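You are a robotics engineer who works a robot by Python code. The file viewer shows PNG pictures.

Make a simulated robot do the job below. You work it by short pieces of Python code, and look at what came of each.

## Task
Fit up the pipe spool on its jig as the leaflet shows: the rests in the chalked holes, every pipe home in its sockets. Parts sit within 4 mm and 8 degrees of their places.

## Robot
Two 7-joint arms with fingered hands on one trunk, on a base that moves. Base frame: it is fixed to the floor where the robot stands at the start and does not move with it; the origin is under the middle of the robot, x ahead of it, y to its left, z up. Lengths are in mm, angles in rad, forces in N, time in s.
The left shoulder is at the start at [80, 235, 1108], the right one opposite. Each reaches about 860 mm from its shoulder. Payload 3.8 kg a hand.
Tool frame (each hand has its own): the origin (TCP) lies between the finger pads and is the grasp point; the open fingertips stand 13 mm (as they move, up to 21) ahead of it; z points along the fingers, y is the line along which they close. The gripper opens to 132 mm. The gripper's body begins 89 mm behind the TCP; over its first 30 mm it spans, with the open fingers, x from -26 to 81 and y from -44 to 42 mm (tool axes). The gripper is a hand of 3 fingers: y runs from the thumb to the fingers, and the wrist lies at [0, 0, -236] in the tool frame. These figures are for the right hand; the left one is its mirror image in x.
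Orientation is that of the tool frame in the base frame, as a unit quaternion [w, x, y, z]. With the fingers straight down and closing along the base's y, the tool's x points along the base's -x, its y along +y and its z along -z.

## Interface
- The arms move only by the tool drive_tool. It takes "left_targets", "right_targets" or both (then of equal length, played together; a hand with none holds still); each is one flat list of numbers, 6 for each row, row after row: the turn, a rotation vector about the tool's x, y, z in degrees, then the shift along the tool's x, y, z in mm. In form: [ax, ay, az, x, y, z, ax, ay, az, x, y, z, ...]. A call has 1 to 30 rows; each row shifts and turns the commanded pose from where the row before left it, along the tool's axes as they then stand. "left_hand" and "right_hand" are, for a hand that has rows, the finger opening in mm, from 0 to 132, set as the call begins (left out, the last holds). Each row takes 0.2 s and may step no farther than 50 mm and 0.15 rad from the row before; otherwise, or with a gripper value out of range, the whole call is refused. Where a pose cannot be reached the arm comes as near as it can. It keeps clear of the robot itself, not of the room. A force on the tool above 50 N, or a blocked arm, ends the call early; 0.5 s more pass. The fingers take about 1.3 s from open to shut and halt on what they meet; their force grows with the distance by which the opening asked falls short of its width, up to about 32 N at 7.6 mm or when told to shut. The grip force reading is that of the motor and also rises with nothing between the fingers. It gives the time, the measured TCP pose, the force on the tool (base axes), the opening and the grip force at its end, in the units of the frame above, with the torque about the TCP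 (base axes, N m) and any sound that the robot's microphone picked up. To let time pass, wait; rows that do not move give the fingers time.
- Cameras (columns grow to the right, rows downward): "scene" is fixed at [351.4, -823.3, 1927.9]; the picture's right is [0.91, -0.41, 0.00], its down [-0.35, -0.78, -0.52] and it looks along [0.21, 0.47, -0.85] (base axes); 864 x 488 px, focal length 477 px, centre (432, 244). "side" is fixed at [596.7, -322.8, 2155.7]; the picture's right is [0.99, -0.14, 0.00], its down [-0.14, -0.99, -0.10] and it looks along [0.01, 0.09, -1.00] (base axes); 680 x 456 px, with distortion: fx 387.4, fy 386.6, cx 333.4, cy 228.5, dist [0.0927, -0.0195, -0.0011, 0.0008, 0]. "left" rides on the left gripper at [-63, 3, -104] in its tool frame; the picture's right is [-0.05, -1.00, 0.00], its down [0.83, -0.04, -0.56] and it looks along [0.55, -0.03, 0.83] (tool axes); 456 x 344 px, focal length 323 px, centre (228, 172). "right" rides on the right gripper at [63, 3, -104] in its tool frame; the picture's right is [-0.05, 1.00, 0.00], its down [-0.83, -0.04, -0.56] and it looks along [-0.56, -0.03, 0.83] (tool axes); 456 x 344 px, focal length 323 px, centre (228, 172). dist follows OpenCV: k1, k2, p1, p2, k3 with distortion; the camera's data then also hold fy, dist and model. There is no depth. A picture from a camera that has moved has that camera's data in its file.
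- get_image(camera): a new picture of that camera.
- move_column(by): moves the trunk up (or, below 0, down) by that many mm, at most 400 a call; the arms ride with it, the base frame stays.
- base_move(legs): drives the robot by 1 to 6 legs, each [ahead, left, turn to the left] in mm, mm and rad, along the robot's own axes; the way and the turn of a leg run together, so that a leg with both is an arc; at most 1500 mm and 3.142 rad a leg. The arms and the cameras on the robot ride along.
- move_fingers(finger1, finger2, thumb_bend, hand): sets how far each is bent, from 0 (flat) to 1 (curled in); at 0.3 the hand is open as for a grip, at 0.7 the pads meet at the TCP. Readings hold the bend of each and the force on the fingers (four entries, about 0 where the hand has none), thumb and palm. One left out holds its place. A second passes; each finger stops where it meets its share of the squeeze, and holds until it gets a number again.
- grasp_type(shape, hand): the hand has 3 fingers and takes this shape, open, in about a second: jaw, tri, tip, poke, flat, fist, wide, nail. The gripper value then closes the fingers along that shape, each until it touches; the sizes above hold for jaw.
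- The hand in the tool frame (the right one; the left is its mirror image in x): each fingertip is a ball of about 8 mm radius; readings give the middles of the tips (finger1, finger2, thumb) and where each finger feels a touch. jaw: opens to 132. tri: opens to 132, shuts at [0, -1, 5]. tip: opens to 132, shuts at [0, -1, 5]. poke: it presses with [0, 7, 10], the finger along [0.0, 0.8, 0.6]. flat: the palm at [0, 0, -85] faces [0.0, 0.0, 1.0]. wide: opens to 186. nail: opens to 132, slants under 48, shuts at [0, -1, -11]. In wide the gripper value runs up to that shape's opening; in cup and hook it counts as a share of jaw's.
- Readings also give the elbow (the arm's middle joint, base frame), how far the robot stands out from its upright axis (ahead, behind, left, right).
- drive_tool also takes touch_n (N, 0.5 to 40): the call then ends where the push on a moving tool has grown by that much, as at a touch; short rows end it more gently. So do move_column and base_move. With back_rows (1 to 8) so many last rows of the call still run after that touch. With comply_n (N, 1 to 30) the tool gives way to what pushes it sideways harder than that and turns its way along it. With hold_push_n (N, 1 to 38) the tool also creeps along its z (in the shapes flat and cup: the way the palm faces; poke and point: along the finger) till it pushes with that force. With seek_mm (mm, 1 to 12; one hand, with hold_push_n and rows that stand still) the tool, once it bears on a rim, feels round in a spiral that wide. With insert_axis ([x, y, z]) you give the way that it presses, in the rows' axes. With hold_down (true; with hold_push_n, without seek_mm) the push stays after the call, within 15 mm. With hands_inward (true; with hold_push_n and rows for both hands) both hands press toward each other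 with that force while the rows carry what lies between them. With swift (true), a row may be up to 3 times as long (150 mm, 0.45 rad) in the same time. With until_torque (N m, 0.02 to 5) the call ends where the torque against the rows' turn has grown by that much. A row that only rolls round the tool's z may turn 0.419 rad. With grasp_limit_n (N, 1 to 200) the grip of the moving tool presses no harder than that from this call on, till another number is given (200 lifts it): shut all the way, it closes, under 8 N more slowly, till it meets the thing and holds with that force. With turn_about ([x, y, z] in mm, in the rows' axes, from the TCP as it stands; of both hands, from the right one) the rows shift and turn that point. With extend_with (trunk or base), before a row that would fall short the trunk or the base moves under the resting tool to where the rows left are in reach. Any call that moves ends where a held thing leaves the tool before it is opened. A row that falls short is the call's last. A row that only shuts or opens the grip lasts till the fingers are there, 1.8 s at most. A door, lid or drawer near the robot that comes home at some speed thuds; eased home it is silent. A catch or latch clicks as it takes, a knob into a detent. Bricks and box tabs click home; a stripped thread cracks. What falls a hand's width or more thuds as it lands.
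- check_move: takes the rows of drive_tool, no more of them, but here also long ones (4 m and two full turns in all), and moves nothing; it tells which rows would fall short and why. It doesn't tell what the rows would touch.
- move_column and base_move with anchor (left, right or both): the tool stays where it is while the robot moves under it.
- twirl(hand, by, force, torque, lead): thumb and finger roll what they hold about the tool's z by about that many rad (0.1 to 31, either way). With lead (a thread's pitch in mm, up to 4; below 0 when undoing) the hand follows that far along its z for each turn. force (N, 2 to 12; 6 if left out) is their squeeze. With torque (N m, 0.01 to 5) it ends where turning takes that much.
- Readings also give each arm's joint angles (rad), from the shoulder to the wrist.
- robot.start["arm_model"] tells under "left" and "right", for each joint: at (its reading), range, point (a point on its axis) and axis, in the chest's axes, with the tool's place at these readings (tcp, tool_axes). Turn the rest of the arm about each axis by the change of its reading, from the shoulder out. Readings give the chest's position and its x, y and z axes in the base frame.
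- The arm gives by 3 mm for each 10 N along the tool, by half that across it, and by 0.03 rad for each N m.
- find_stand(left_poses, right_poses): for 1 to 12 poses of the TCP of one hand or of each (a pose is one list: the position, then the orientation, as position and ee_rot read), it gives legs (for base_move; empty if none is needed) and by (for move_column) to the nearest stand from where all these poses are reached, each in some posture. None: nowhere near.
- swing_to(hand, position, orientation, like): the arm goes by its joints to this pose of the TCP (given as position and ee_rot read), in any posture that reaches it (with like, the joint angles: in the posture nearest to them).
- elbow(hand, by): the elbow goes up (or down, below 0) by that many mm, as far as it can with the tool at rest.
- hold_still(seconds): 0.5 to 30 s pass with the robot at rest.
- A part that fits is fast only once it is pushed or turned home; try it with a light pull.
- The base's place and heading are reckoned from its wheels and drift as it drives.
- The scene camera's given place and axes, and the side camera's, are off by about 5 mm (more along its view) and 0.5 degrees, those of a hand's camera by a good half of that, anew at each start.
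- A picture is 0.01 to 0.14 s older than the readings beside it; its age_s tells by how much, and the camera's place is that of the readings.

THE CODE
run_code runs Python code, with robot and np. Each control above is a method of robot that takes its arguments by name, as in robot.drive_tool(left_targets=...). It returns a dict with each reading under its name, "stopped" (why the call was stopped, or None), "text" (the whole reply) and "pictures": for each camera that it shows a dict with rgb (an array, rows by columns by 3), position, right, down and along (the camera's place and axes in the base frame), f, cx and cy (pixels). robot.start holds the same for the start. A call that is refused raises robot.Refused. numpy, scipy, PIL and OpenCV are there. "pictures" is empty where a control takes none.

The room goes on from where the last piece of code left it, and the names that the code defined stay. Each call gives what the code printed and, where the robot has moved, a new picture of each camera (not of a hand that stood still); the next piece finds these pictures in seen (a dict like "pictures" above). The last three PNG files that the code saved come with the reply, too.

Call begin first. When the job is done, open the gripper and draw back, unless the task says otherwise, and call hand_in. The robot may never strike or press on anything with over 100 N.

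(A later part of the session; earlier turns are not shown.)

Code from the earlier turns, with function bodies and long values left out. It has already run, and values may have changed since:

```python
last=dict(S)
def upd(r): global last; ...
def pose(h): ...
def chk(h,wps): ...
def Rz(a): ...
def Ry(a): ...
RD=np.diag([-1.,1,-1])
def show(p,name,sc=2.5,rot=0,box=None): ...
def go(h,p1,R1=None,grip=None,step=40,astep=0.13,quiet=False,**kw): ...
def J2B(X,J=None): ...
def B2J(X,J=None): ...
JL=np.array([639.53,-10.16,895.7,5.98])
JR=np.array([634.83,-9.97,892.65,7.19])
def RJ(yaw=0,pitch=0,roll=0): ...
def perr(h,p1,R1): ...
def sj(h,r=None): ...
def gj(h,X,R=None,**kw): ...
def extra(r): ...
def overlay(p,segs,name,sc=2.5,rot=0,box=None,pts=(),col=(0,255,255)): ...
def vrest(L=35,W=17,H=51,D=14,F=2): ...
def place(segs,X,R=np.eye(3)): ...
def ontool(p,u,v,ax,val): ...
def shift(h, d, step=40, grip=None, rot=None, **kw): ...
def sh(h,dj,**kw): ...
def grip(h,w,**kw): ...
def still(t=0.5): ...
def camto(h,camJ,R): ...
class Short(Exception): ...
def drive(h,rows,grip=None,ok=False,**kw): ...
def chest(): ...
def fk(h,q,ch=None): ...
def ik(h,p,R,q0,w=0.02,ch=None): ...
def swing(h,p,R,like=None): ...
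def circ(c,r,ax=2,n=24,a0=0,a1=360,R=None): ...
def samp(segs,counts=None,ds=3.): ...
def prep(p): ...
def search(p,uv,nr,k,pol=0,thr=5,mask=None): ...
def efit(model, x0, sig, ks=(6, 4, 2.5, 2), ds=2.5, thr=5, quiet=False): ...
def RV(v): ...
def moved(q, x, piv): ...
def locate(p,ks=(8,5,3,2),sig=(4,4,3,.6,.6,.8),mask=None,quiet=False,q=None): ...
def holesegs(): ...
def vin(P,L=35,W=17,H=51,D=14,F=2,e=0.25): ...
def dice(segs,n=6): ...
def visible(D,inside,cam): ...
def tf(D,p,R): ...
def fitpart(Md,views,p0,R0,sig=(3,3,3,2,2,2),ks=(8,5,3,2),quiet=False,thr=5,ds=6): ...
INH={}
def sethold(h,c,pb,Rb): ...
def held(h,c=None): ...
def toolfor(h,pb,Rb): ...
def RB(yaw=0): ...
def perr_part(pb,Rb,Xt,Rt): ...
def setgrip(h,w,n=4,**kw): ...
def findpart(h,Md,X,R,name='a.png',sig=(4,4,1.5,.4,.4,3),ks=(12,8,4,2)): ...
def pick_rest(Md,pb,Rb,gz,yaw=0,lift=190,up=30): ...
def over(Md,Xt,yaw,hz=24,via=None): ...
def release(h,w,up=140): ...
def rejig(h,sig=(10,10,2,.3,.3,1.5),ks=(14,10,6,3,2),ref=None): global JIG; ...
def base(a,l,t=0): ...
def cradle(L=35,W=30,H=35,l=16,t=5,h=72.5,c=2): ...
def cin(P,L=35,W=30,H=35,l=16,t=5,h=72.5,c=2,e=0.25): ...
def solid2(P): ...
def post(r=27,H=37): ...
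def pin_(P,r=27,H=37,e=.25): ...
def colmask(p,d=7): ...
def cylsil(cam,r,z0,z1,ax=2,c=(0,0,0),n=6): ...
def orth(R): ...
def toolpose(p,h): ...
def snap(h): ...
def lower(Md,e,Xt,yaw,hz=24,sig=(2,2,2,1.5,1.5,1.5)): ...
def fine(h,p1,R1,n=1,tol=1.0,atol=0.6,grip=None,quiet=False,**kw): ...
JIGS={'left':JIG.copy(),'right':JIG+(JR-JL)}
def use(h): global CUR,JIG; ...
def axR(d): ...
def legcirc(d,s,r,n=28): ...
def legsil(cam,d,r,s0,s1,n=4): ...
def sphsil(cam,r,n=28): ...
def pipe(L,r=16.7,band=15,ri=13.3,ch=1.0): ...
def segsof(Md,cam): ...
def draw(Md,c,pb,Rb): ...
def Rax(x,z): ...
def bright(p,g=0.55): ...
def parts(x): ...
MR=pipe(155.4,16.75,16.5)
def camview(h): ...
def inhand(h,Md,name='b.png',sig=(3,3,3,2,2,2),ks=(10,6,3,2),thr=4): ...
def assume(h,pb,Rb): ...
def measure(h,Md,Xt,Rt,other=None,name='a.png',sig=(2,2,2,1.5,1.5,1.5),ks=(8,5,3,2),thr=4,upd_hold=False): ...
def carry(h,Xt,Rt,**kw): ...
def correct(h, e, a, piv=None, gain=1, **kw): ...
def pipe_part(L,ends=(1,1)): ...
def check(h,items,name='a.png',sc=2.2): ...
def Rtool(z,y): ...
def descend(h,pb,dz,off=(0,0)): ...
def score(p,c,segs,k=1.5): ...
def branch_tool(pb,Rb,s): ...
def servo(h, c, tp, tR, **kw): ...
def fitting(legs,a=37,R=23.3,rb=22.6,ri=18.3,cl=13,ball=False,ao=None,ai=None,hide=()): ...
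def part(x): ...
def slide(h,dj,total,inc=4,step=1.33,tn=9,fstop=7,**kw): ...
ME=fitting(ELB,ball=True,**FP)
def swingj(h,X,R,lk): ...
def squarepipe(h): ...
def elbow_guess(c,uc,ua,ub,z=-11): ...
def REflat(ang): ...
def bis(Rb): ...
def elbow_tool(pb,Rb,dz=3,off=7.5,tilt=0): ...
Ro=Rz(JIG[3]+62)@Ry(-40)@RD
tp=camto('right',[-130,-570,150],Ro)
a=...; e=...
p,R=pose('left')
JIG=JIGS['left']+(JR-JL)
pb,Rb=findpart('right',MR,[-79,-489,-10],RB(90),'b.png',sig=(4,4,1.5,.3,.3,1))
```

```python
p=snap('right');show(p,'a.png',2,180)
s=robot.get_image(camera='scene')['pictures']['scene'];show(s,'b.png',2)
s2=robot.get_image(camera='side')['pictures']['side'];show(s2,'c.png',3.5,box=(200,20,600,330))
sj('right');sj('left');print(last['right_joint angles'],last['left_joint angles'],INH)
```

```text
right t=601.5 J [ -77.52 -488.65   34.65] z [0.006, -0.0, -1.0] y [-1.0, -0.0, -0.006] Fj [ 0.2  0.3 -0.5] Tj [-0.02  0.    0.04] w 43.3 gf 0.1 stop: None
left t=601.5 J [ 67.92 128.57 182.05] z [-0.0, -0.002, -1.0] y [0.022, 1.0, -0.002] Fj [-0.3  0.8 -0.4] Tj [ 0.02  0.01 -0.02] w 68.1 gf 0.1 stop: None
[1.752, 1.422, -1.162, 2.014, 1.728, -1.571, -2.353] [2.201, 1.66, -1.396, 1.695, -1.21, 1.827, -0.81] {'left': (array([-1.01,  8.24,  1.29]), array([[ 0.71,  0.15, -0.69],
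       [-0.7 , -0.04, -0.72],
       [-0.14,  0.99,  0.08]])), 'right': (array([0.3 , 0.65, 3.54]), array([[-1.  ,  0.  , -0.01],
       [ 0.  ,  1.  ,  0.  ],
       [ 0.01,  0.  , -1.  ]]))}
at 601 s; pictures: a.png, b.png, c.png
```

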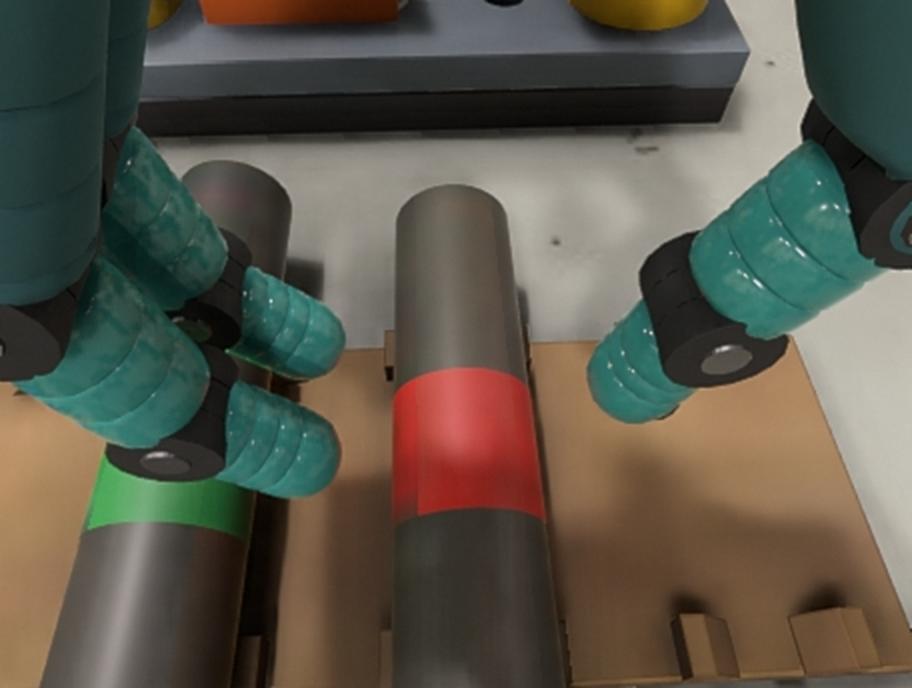

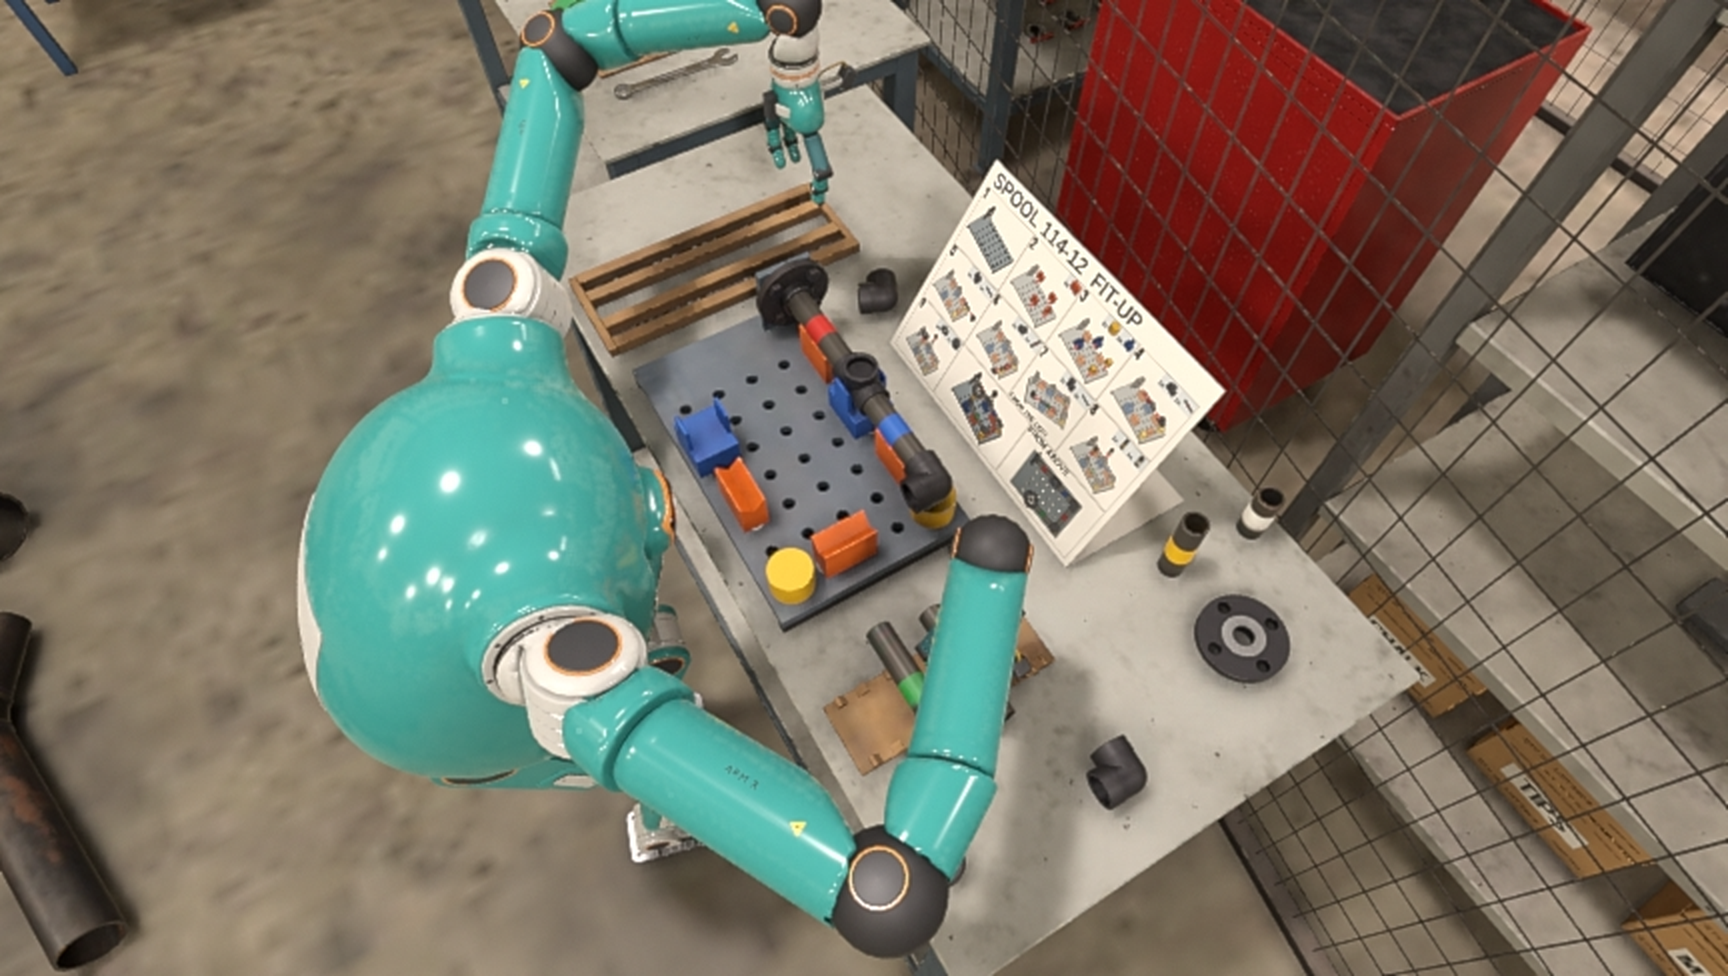

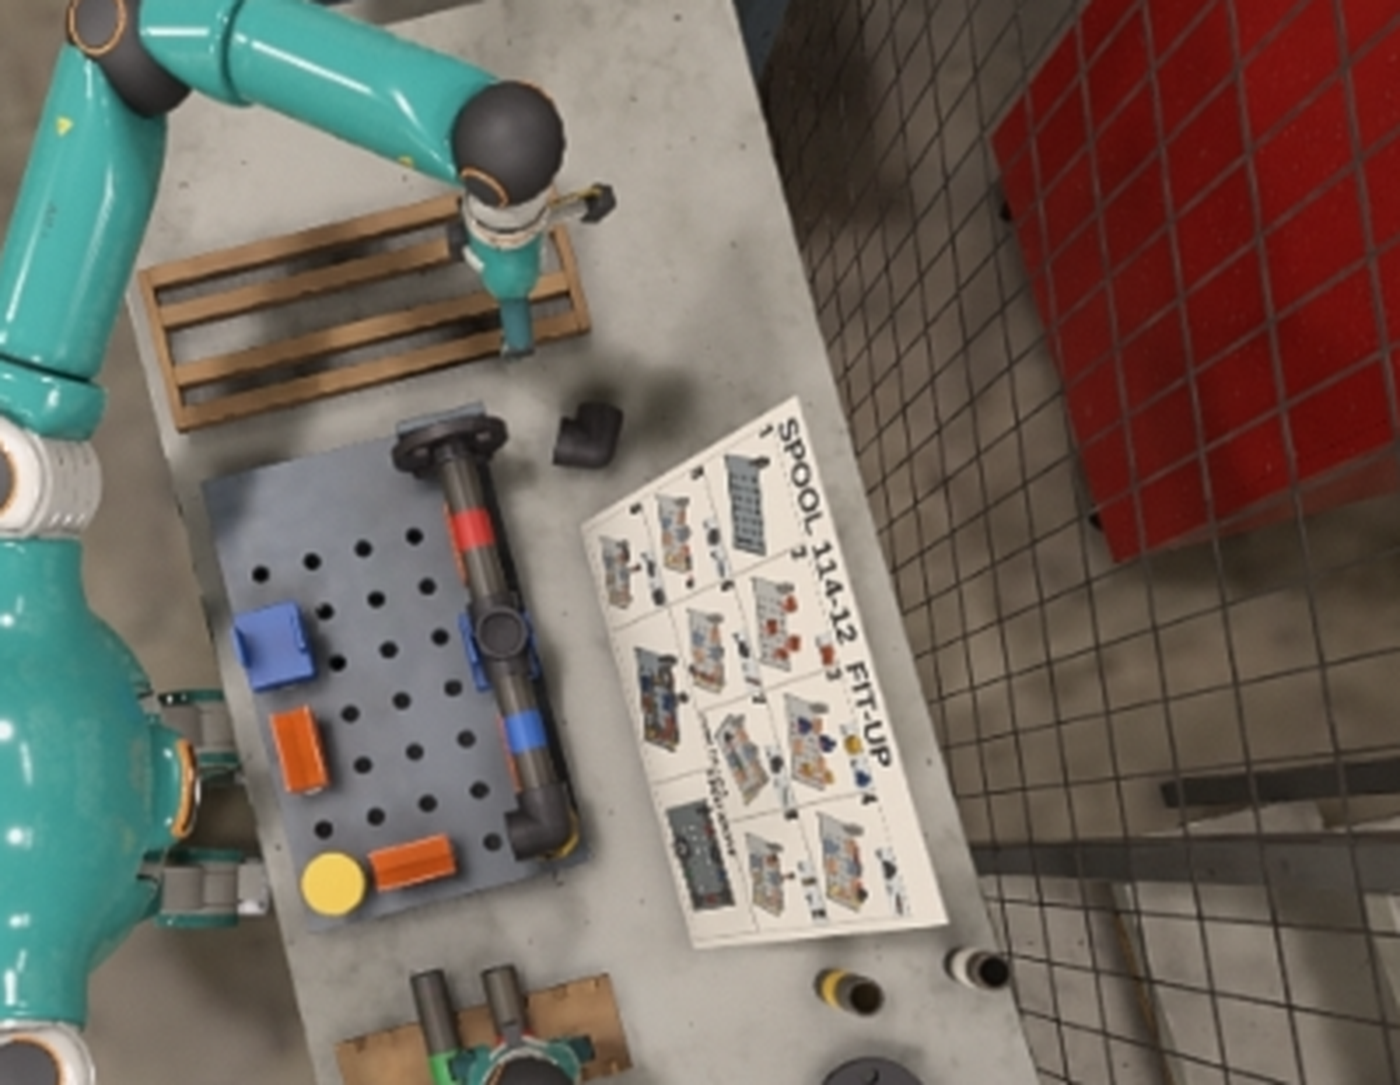

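```python
descend('right',pb,4.5);grip('right',0);assume('right',pb,Rb)
sh('right',[0,0,40],step=10);sh('right',[0,0,110])
inhand('right',MR);squarepipe('right');print(INH['right'])
```

```text
right t=602.1 J [ -75.84 -489.67   36.05] z [0.006, -0.0, -1.0] y [-1.0, -0.0, -0.006] Fj [ 0.6 -0.4  0.5] Tj [-0.02  0.01  0.01] w 43.3 gf 0.1 stop: None
right t=604.0 J [ -74.11 -487.97   -2.75] z [0.004, 0.001, -1.0] y [-1.0, -0.0, -0.004] Fj [-0.2  0.   0.3] Tj [-0.   -0.01 -0.04] w 43.3 gf 0.1 stop: None
right t=606.0 J [ -74.82 -487.98   -2.75] z [0.006, -0.0, -1.0] y [-1.0, -0.0, -0.006] Fj [-0.5 -0.1 -0.1] Tj [ 0.06 -0.02  0.  ] w 28.7 gf 31.6 stop: None
   tips [[11.3, 24.4, 4.6], [-11.7, 23.7, 5.0], [-0.5, -19.7, 3.1]] [15.5, 15.7, 0.0, 0.1, 30.6, 0.0]
right t=607.8 J [ -73.38 -488.57   36.05] z [0.004, 0.001, -1.0] y [-1.0, 0.001, -0.004] Fj [ 0.7 -0.3 -4. ] Tj [-0.   -0.01  0.04] w 28.7 gf 31.8 stop: None
right t=608.9 J [ -74.88 -490.09  146.55] z [0.003, 0.003, -1.0] y [-1.0, 0.001, -0.003] Fj [-0.3 -0.1 -3. ] Tj [-0.01 -0.01  0.02] w 28.7 gf 31.9 stop: None
  fit n=56 med|e|=0.34 inl=0.84 [ 0.1   0.42 -0.59  0.2   0.03  0.36]
  in hand [0.77 1.57 4.72] [[-1.0, 0.006, -0.01], [0.006, 1.0, -0.006], [0.01, -0.006, -1.0]]
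(array([0.77, 1.57, 4.72]), array([[-1.  ,  0.01, -0.01],
       [ 0.01,  1.  ,  0.  ],
       [ 0.01,  0.  , -1.  ]]))
at 609 s; pictures: scene, right, side, b.png
```

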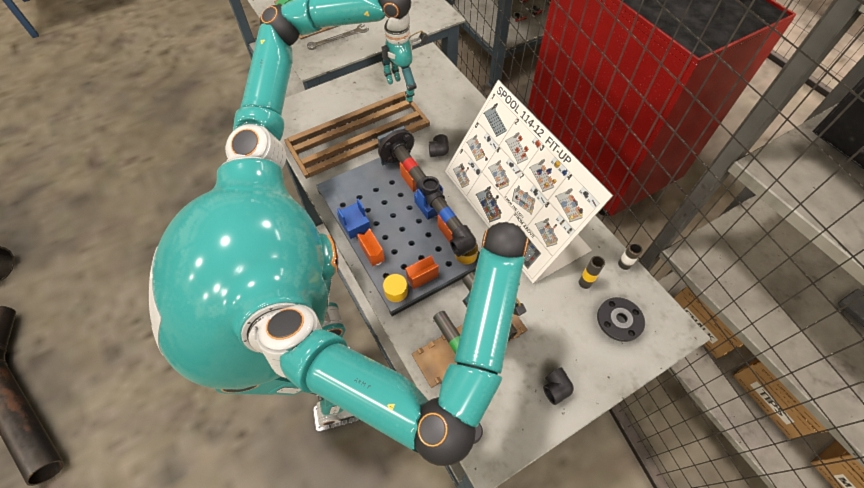

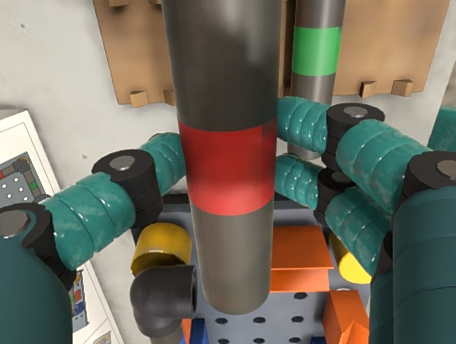

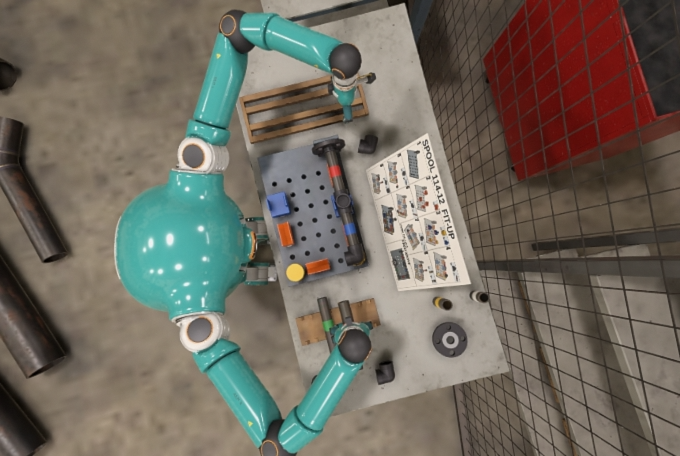

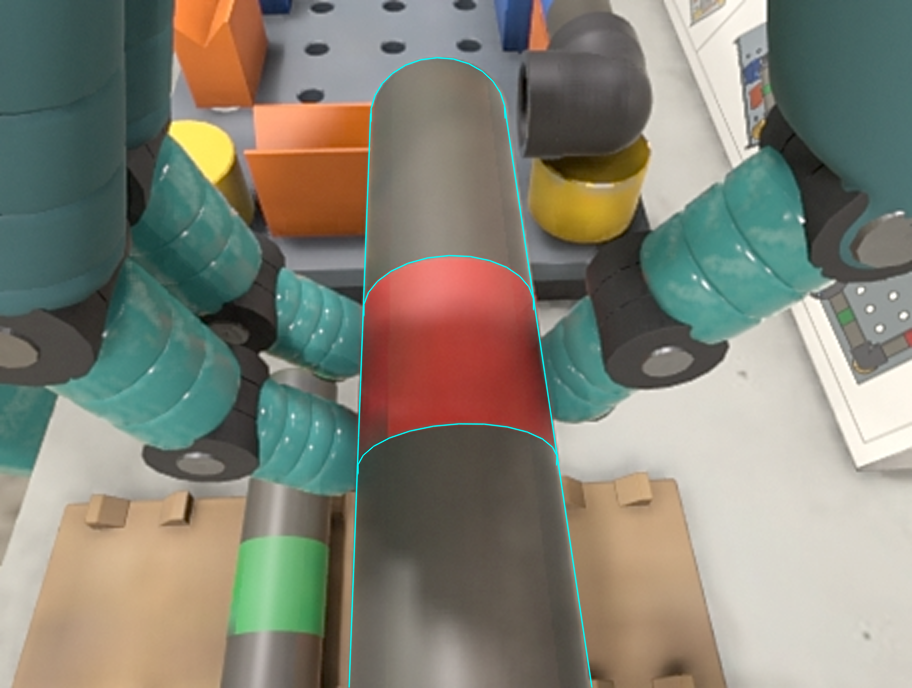

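```python
carry('right',[-110,-400,142],RB(45));carry('right',[-123,-300,135],RB(0));print(last['right_joint angles'])
e,a,c,pb,Rb=measure('right',MR,[-123,-300,135],RB(0))
```

```text
right t=611.2 J [-107.34 -397.69  145.25] z [0.001, 0.003, -1.0] y [-0.701, 0.713, 0.001] Fj [ 0.1  0.1 -2.4] Tj [ 0.   -0.04  0.01] w 28.8 gf 32.0 stop: None
right t=613.1 J [-123.23 -302.64  141.65] z [0.018, 0.005, -1.0] y [0.004, 1.0, 0.005] Fj [ 0.6 -0.1 -3. ] Tj [0.   0.01 0.02] w 28.8 gf 32.2 stop: None
[2.255, 1.072, -1.258, 2.107, 2.019, -1.604, -0.229]
  fit n=75 med|e|=0.27 inl=0.91 [-0.16  0.3   0.47  0.13 -0.02 -0.02]
  fit n=59 med|e|=0.31 inl=0.90 [-0.04  0.02  0.05 -0.01  0.07 -0.02]
  part off target [-0.67 -2.53  1.58] deg [ 0.45 -0.83 -0.04] holes 6 in hand [0.95 1.47 4.45]
at 614 s; pictures: scene, right, side, a.png
```

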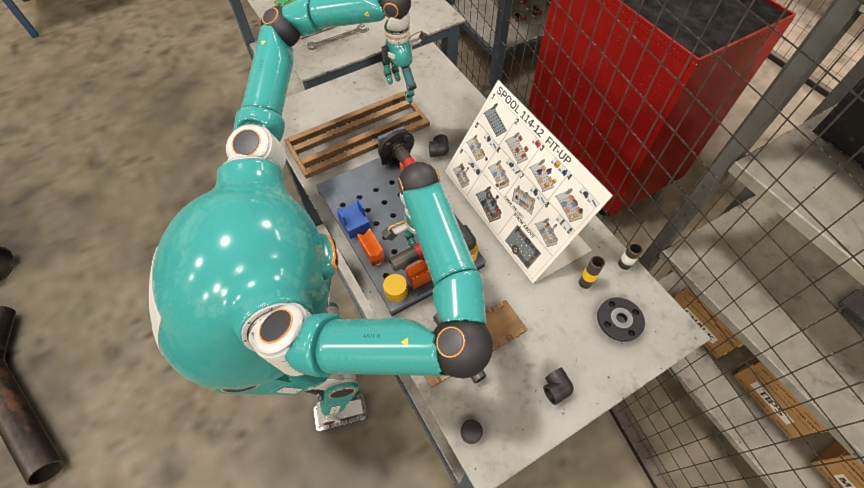

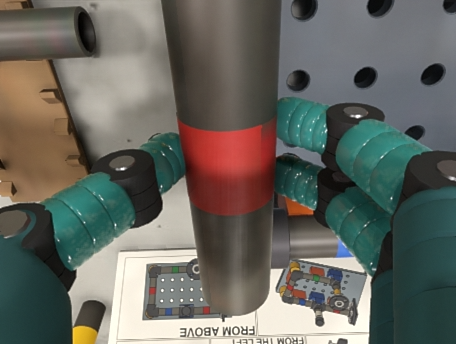

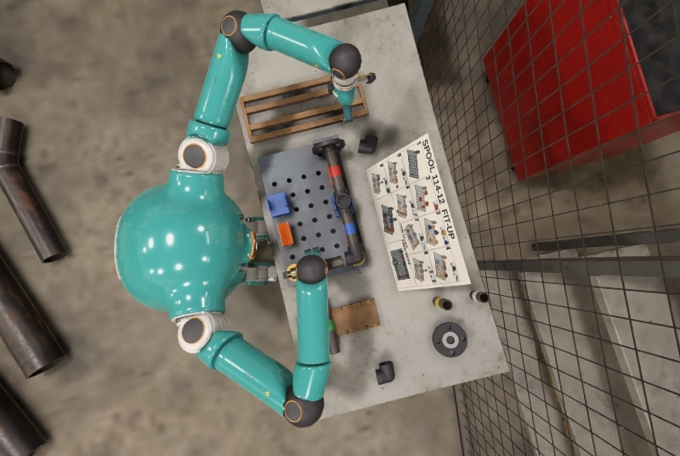

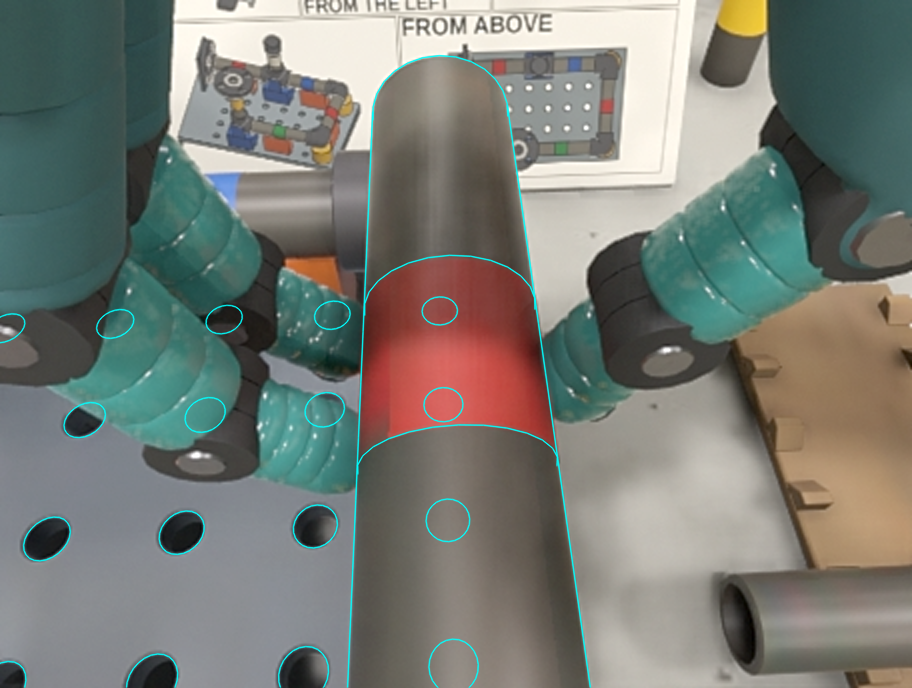

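```python
print(MR['L'])
correct('right',e*[1,1,0],[0,a[1],a[2]])
sh('right',[0,0,-(135+e[2]-69)],step=10,touch_n=6)
e,a,c,pb,Rb=measure('right',MR,[-122,-300,69],RB(0))
```

```text
155.4
right t=614.2 J [-120.96 -299.8   139.85] z [-0.002, 0.0, -1.0] y [-0.002, 1.0, 0.0] Fj [-0.3 -0.6 -3.7] Tj [-0.04  0.01 -0.01] w 28.8 gf 32.2 stop: None
right t=617.4 J [-121.3  -300.16   72.85] z [-0.002, 0.0, -1.0] y [-0.002, 1.0, 0.0] Fj [ 0.7  0.  -3.1] Tj [-0.01  0.   -0.01] w 28.8 gf 32.2 stop: None
  fit n=45 med|e|=0.27 inl=0.96 [ 0.29  0.11  1.21  0.15 -0.02 -0.14]
  fit n=57 med|e|=0.36 inl=0.89 [ 0.04 -0.03 -0.07  0.01 -0.08 -0.08]
  part off target [-1.23 -0.68  0.17] deg [ 0.08 -0.57  0.1 ] holes 3 in hand [1.08 0.69 4.29]
at 618 s; pictures: scene, right, side, a.png
```

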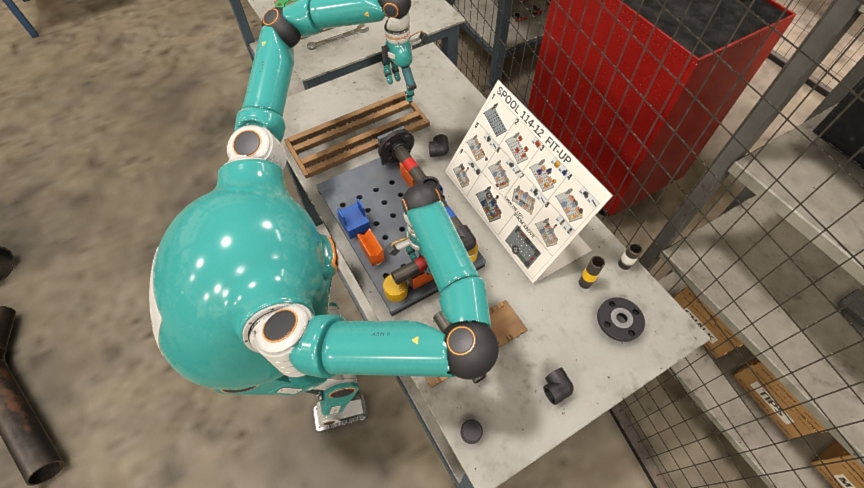

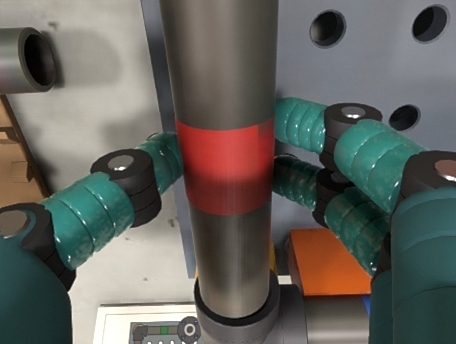

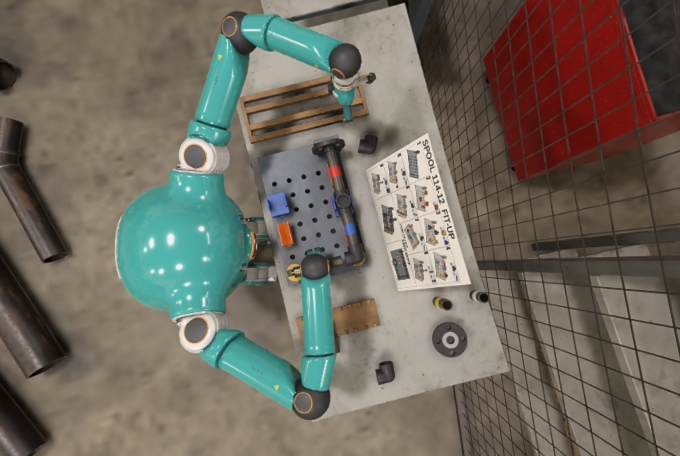

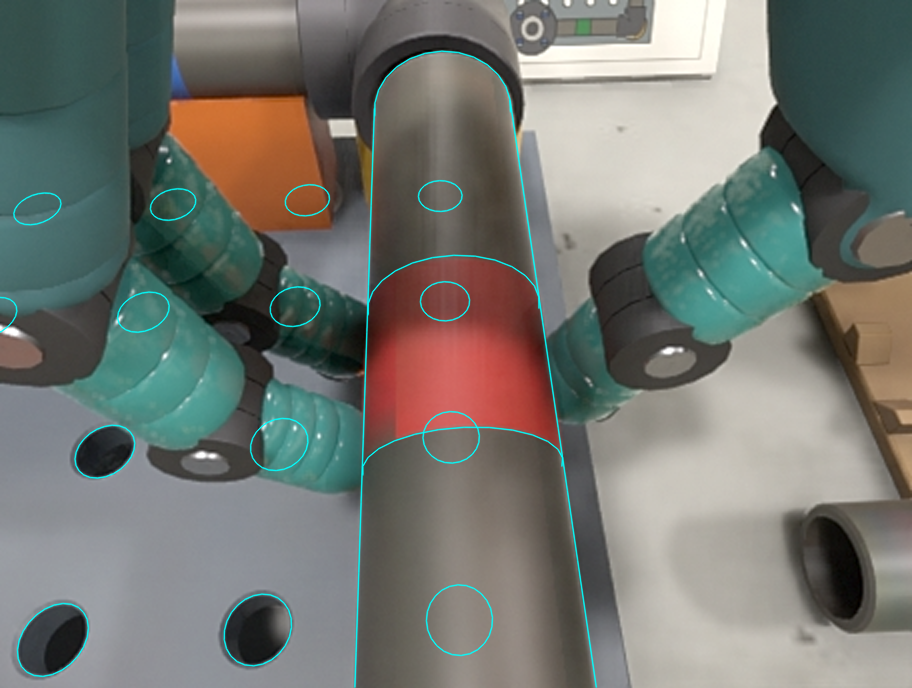

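```python
sethold('right',c,pb,Rb);squarepipe('right')
correct('right',e*[0,1,0],[0,a[1],a[2]])
sh('right',[0,0,-5],step=2.5,touch_n=4,ok=True)
sh('right',[0,0,-4],step=0.7,touch_n=2,ok=True)
e,a,c,pb,Rb=measure('right',MR,[-122,-300,62],RB(0));sj('right')
```

```text
in hand [1.08 0.69 4.29] [[-1.0, 0.002, 0.01], [0.002, 1.0, -0.0], [-0.01, -0.0, -1.0]]
right t=618.4 J [-121.27 -299.86   72.15] z [-0.01, 0.005, -1.0] y [0.002, 1.0, 0.005] Fj [-0.2 -1.5 -2.5] Tj [-0.   -0.02  0.  ] w 28.2 gf 31.6 stop: None
right t=619.1 J [-121.39 -299.24   66.75] z [-0.01, 0.005, -1.0] y [0.002, 1.0, 0.005] Fj [ 0.2  0.3 -2.8] Tj [ 0.01 -0.    0.  ] w 28.2 gf 32.0 stop: None
right t=620.8 J [-121.71 -299.4    64.85] z [-0.008, 0.005, -1.0] y [0.002, 1.0, 0.004] Fj [-0.6  0.5 -2.5] Tj [-0.02 -0.02 -0.02] w 28.2 gf 32.0 stop: stopped in row 6 (right hand): the force on the tool changed by as much as was asked; the commanded pose now lies on the row's line, as far along as the tool got
  fit n=43 med|e|=0.25 inl=0.93 [ 1.25 -0.29  0.3   0.02 -0.06  0.06]
  fit n=60 med|e|=0.29 inl=0.87 [ 0.04 -0.05 -0.09  0.   -0.04  0.04]
  part off target [-0.52  0.26 -0.33] deg [0.26 0.05 0.03] holes 4 in hand [0.87 0.64 4.48]
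right t=621.3 J [-121.61 -299.42   64.85] z [-0.008, 0.005, -1.0] y [0.002, 1.0, 0.004] Fj [-0.2  0.2 -2.3] Tj [-0.04  0.01 -0.01] w 28.2 gf 31.6 stop: None
at 621 s; pictures: scene, right, side, a.png
```

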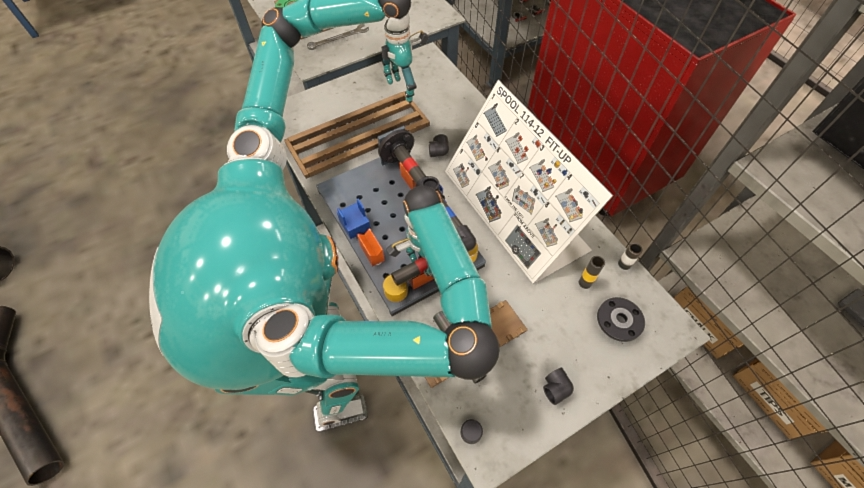

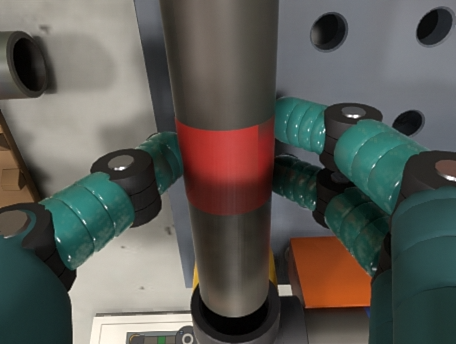

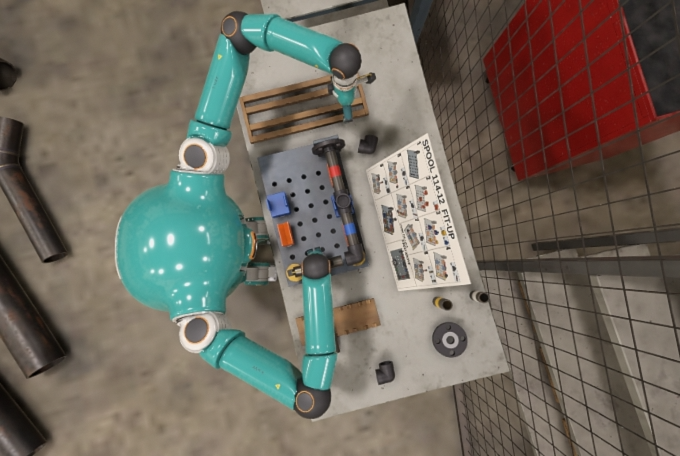

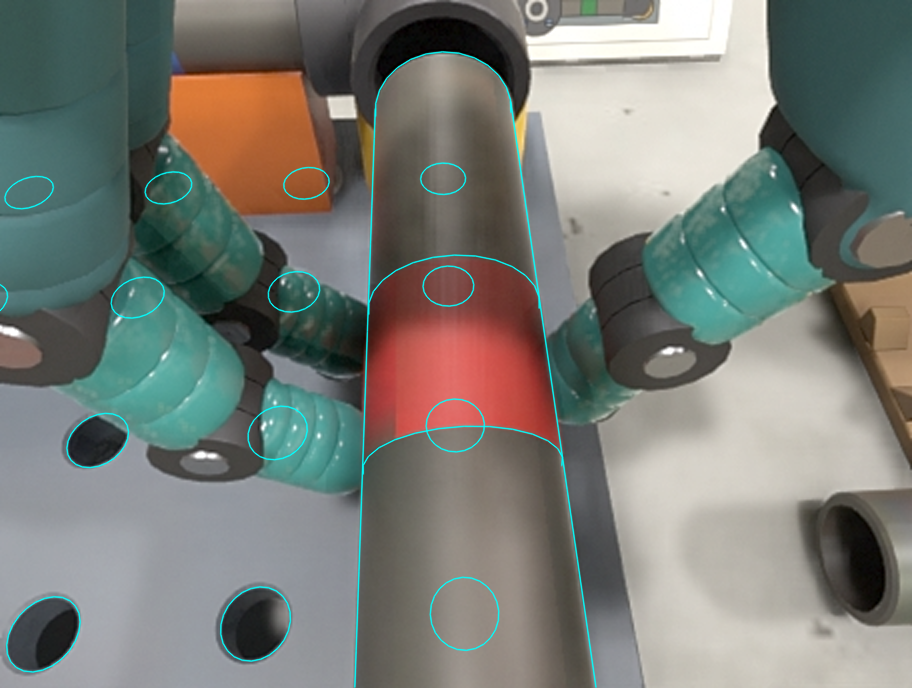

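```python
c0=c
slide('right',[1,0,0],16,inc=4,fstop=3,tn=4)
e,a,c,pb,Rb=measure('right',MR,[-100,-300,62],RB(0))
overlay(bright(c,.7),list(draw(ME,c,J2B([0,-300,62]),REflat(135))),'b.png',3,180,box=(100,200,400,344));
```

```text
right t=622.9 J [-118.07 -299.26   64.95] z [-0.01, 0.005, -1.0] y [-0.0, 1.0, 0.005] Fj [ 0.2 -0.1 -3. ] Tj [ 0.01  0.01 -0.01] w 28.2 gf 32.3 stop: None
right t=624.0 J [-114.82 -299.07   66.05] z [-0.01, 0.005, -1.0] y [-0.0, 1.0, 0.005] Fj [-0.6  0.2 -2.9] Tj [-0.   -0.01  0.01] w 28.2 gf 31.4 stop: None
right t=625.2 J [-110.52 -298.6    65.95] z [-0.01, 0.005, -1.0] y [-0.0, 1.0, 0.005] Fj [-0.2  0.7 -2.7] Tj [ 0.02 -0.   -0.04] w 28.4 gf 32.0 stop: None
right t=626.5 J [-105.89 -299.39   65.75] z [-0.01, 0.005, -1.0] y [-0.0, 1.0, 0.005] Fj [ 0.   0.9 -2.3] Tj [ 0.01  0.02 -0.03] w 28.4 gf 32.0 stop: None
  commanded 16
  fit n=16 med|e|=0.39 inl=1.00 [ 0.61 -0.93  0.96  0.09 -0.03 -0.04]
  fit n=54 med|e|=0.45 inl=0.69 [ 0.43  0.18 -0.56  0.03 -0.24 -0.04]
  part off target [-6.07 -0.48  0.13] deg [ 0.31 -1.83 -0.17] holes 2 in hand [-0.28  0.69  5.02]
at 627 s; pictures: scene, right, side, a.png, b.png
```

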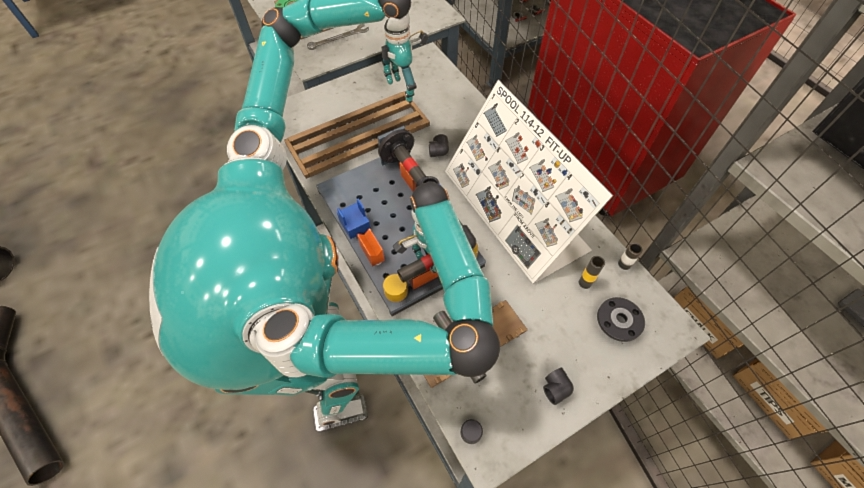

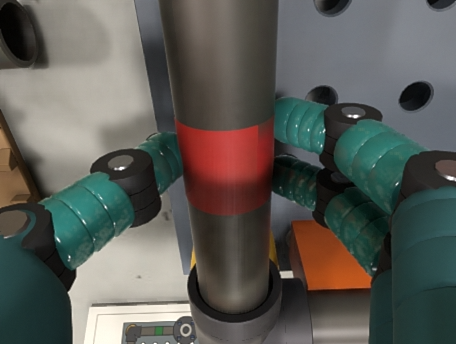

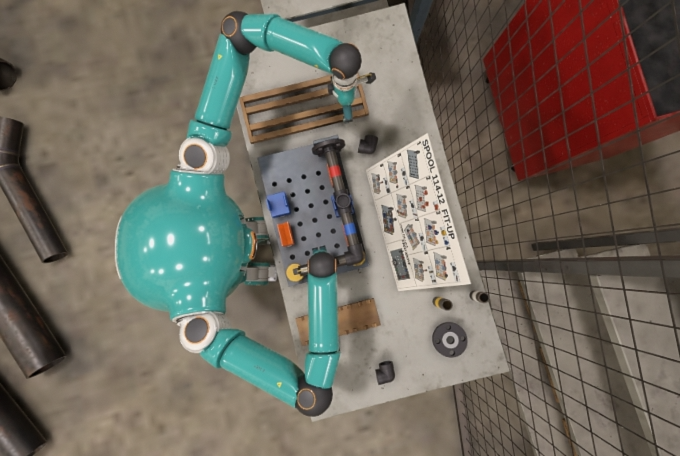

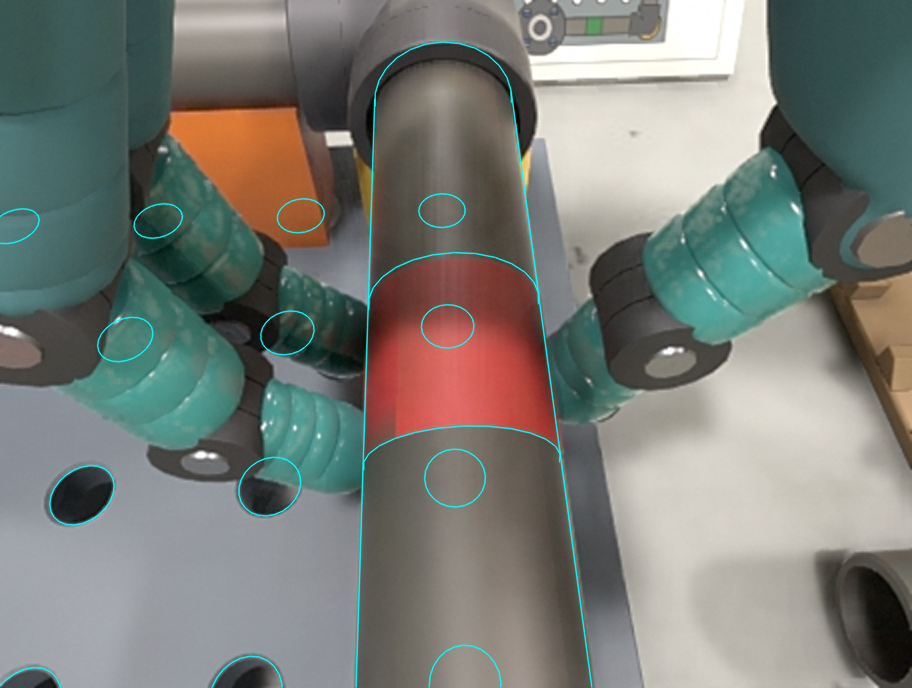

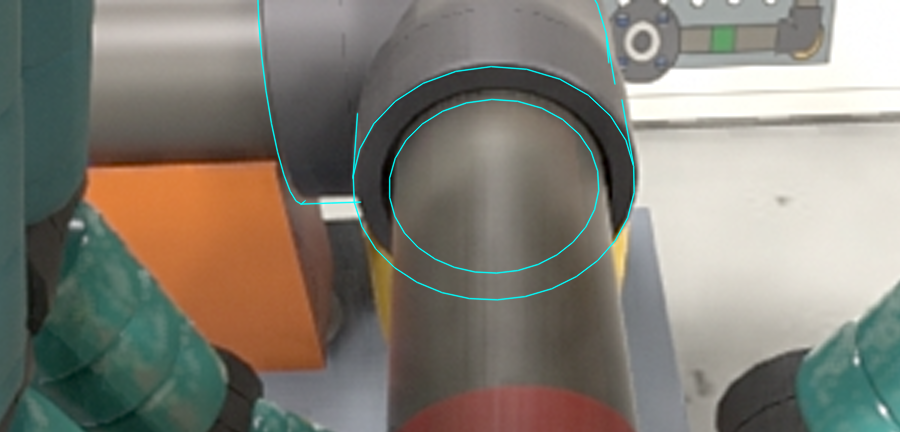

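```python
slide('right',[1,0,0],8,inc=2,step=0.7,fstop=2.5,tn=3.5)
MRp=pipe_part(MR['L'],(1,0))
e,a,c,pb,Rb=measure('right',MRp,[-100,-300,62],RB(0));sj('right')
overlay(bright(c,.7),list(draw(ME,c,J2B([0,-300,62]),REflat(135))),'b.png',3,180,box=(100,200,400,344));
```

```text
right t=628.6 J [-104.27 -300.2    66.55] z [-0.01, 0.005, -1.0] y [0.002, 1.0, 0.005] Fj [-0.2  0.1 -4. ] Tj [ 0.01  0.01 -0.04] w 28.5 gf 31.1 stop: None
right t=629.6 J [-101.67 -300.33   66.35] z [-0.008, 0.004, -1.0] y [-0.002, 1.0, 0.005] Fj [ 0.7 -0.1 -4. ] Tj [-0.02  0.01  0.  ] w 28.5 gf 32.0 stop: None
right t=630.4 J [ -99.4  -299.1    64.65] z [-0.008, 0.004, -1.0] y [-0.002, 1.0, 0.005] Fj [ 0.9 -0.3 -2.6] Tj [-0.   -0.01  0.02] w 28.5 gf 31.7 stop: None
right t=631.2 J [ -97.91 -298.49   65.65] z [-0.008, 0.004, -1.0] y [-0.002, 1.0, 0.005] Fj [-0.3 -0.2 -3.5] Tj [-0.04 -0.   -0.01] w 28.5 gf 32.0 stop: None
  commanded 8
  fit n=33 med|e|=0.35 inl=0.94 [ 0.7  -0.55  0.8   0.08  0.   -0.03]
  fit n=45 med|e|=0.27 inl=0.80 [ 0.16  0.01 -0.28  0.01 -0.05  0.02]
  part off target [ 1.73  0.46 -1.11] deg [ 0.33 -0.01  0.02] holes 3 in hand [0.41 0.56 5.28]
right t=631.7 J [ -97.91 -298.49   65.65] z [-0.008, 0.004, -1.0] y [-0.002, 1.0, 0.005] Fj [-0.6 -0.3 -3.2] Tj [ 0.01  0.04 -0.04] w 28.5 gf 31.8 stop: None
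at 632 s; pictures: scene, right, side, a.png, b.png
```

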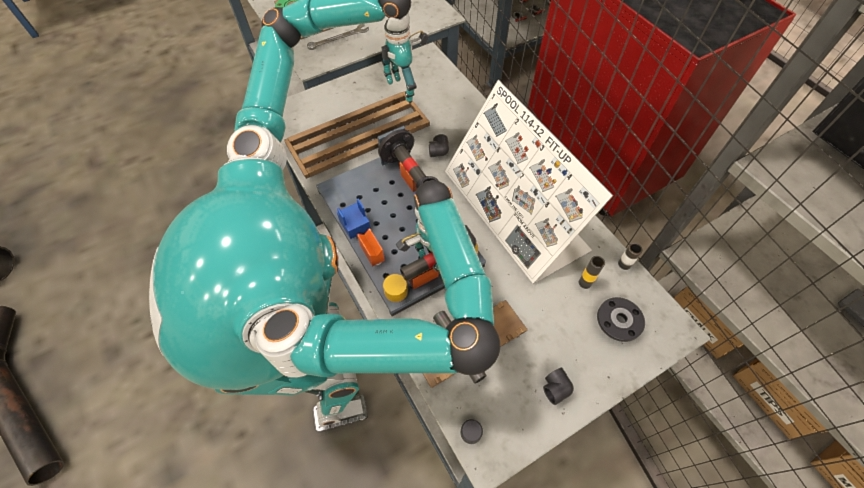

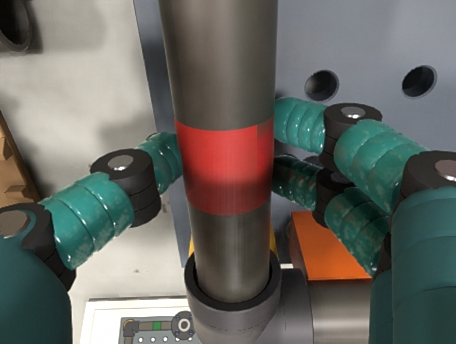

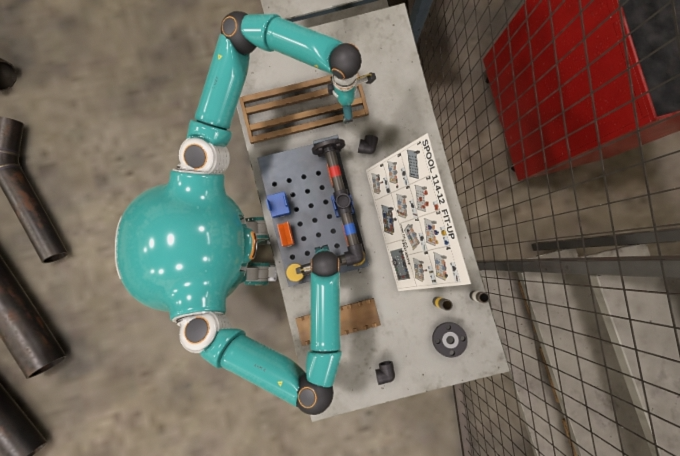

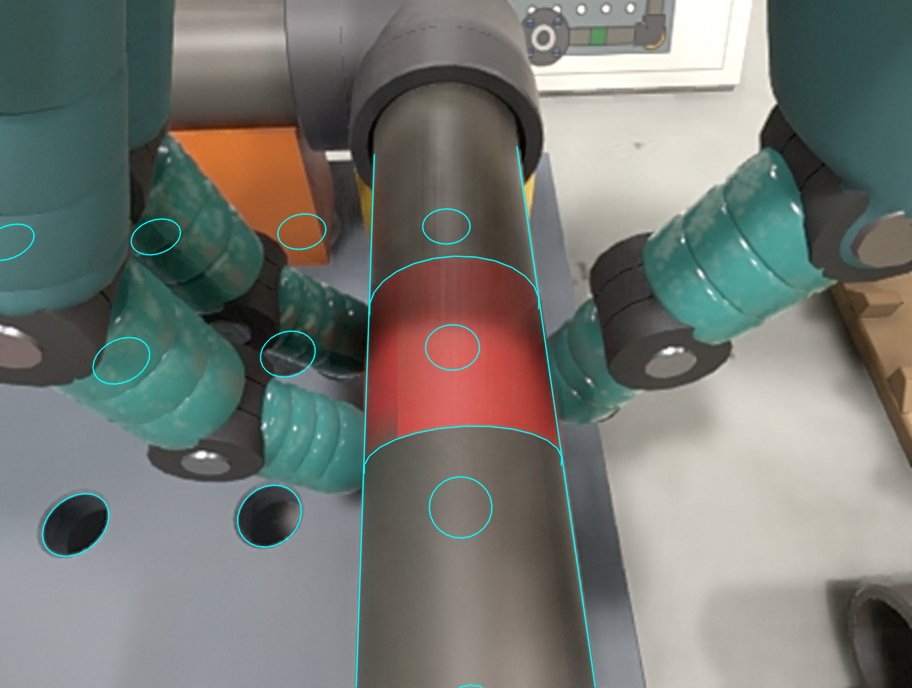

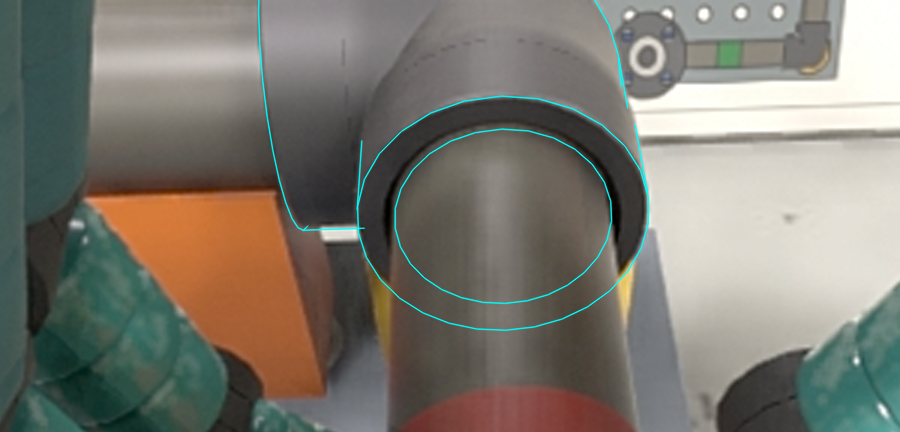

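```python
def mf(h,t=0.8):
    r=still(t);return Rz(JIG[3]).T@np.array(r[h+'_mean force'])
print(mf('right'))
f0=mf('right')
for k in range(3):
    sh('right',[0.7,0,0],touch_n=4,ok=True);f=mf('right');print('   mean',f)
    if f[0]-f0[0]<-1.2:break
e,a,c,pb,Rb=measure('right',MRp,[-100,-300,62],RB(0))
overlay(bright(c,.7),list(draw(ME,c,J2B([0,-300,62]),REflat(135))),'b.png',3,180,box=(100,200,400,344));
```

```text
[-0.2  -0.84 -3.  ]
right t=633.9 J [ -97.7  -300.02   65.95] z [-0.01, 0.005, -1.0] y [-0.002, 1.0, 0.005] Fj [-1.4 -0.8 -4.3] Tj [-0.01  0.03 -0.01] w 28.4 gf 31.8 stop: None
   mean [-2.39 -1.22 -2.96]
  fit n=34 med|e|=0.25 inl=0.91 [ 1.25 -0.95  0.32  0.05  0.01 -0.05]
  fit n=45 med|e|=0.29 inl=0.80 [ 0.14 -0.01 -0.27 -0.01  0.07 -0.03]
  part off target [ 2.62  0.5  -1.24] deg [ 0.33  0.17 -0.03] holes 3 in hand [0.47 0.62 5.32]
at 635 s; pictures: scene, side, a.png, b.png
```

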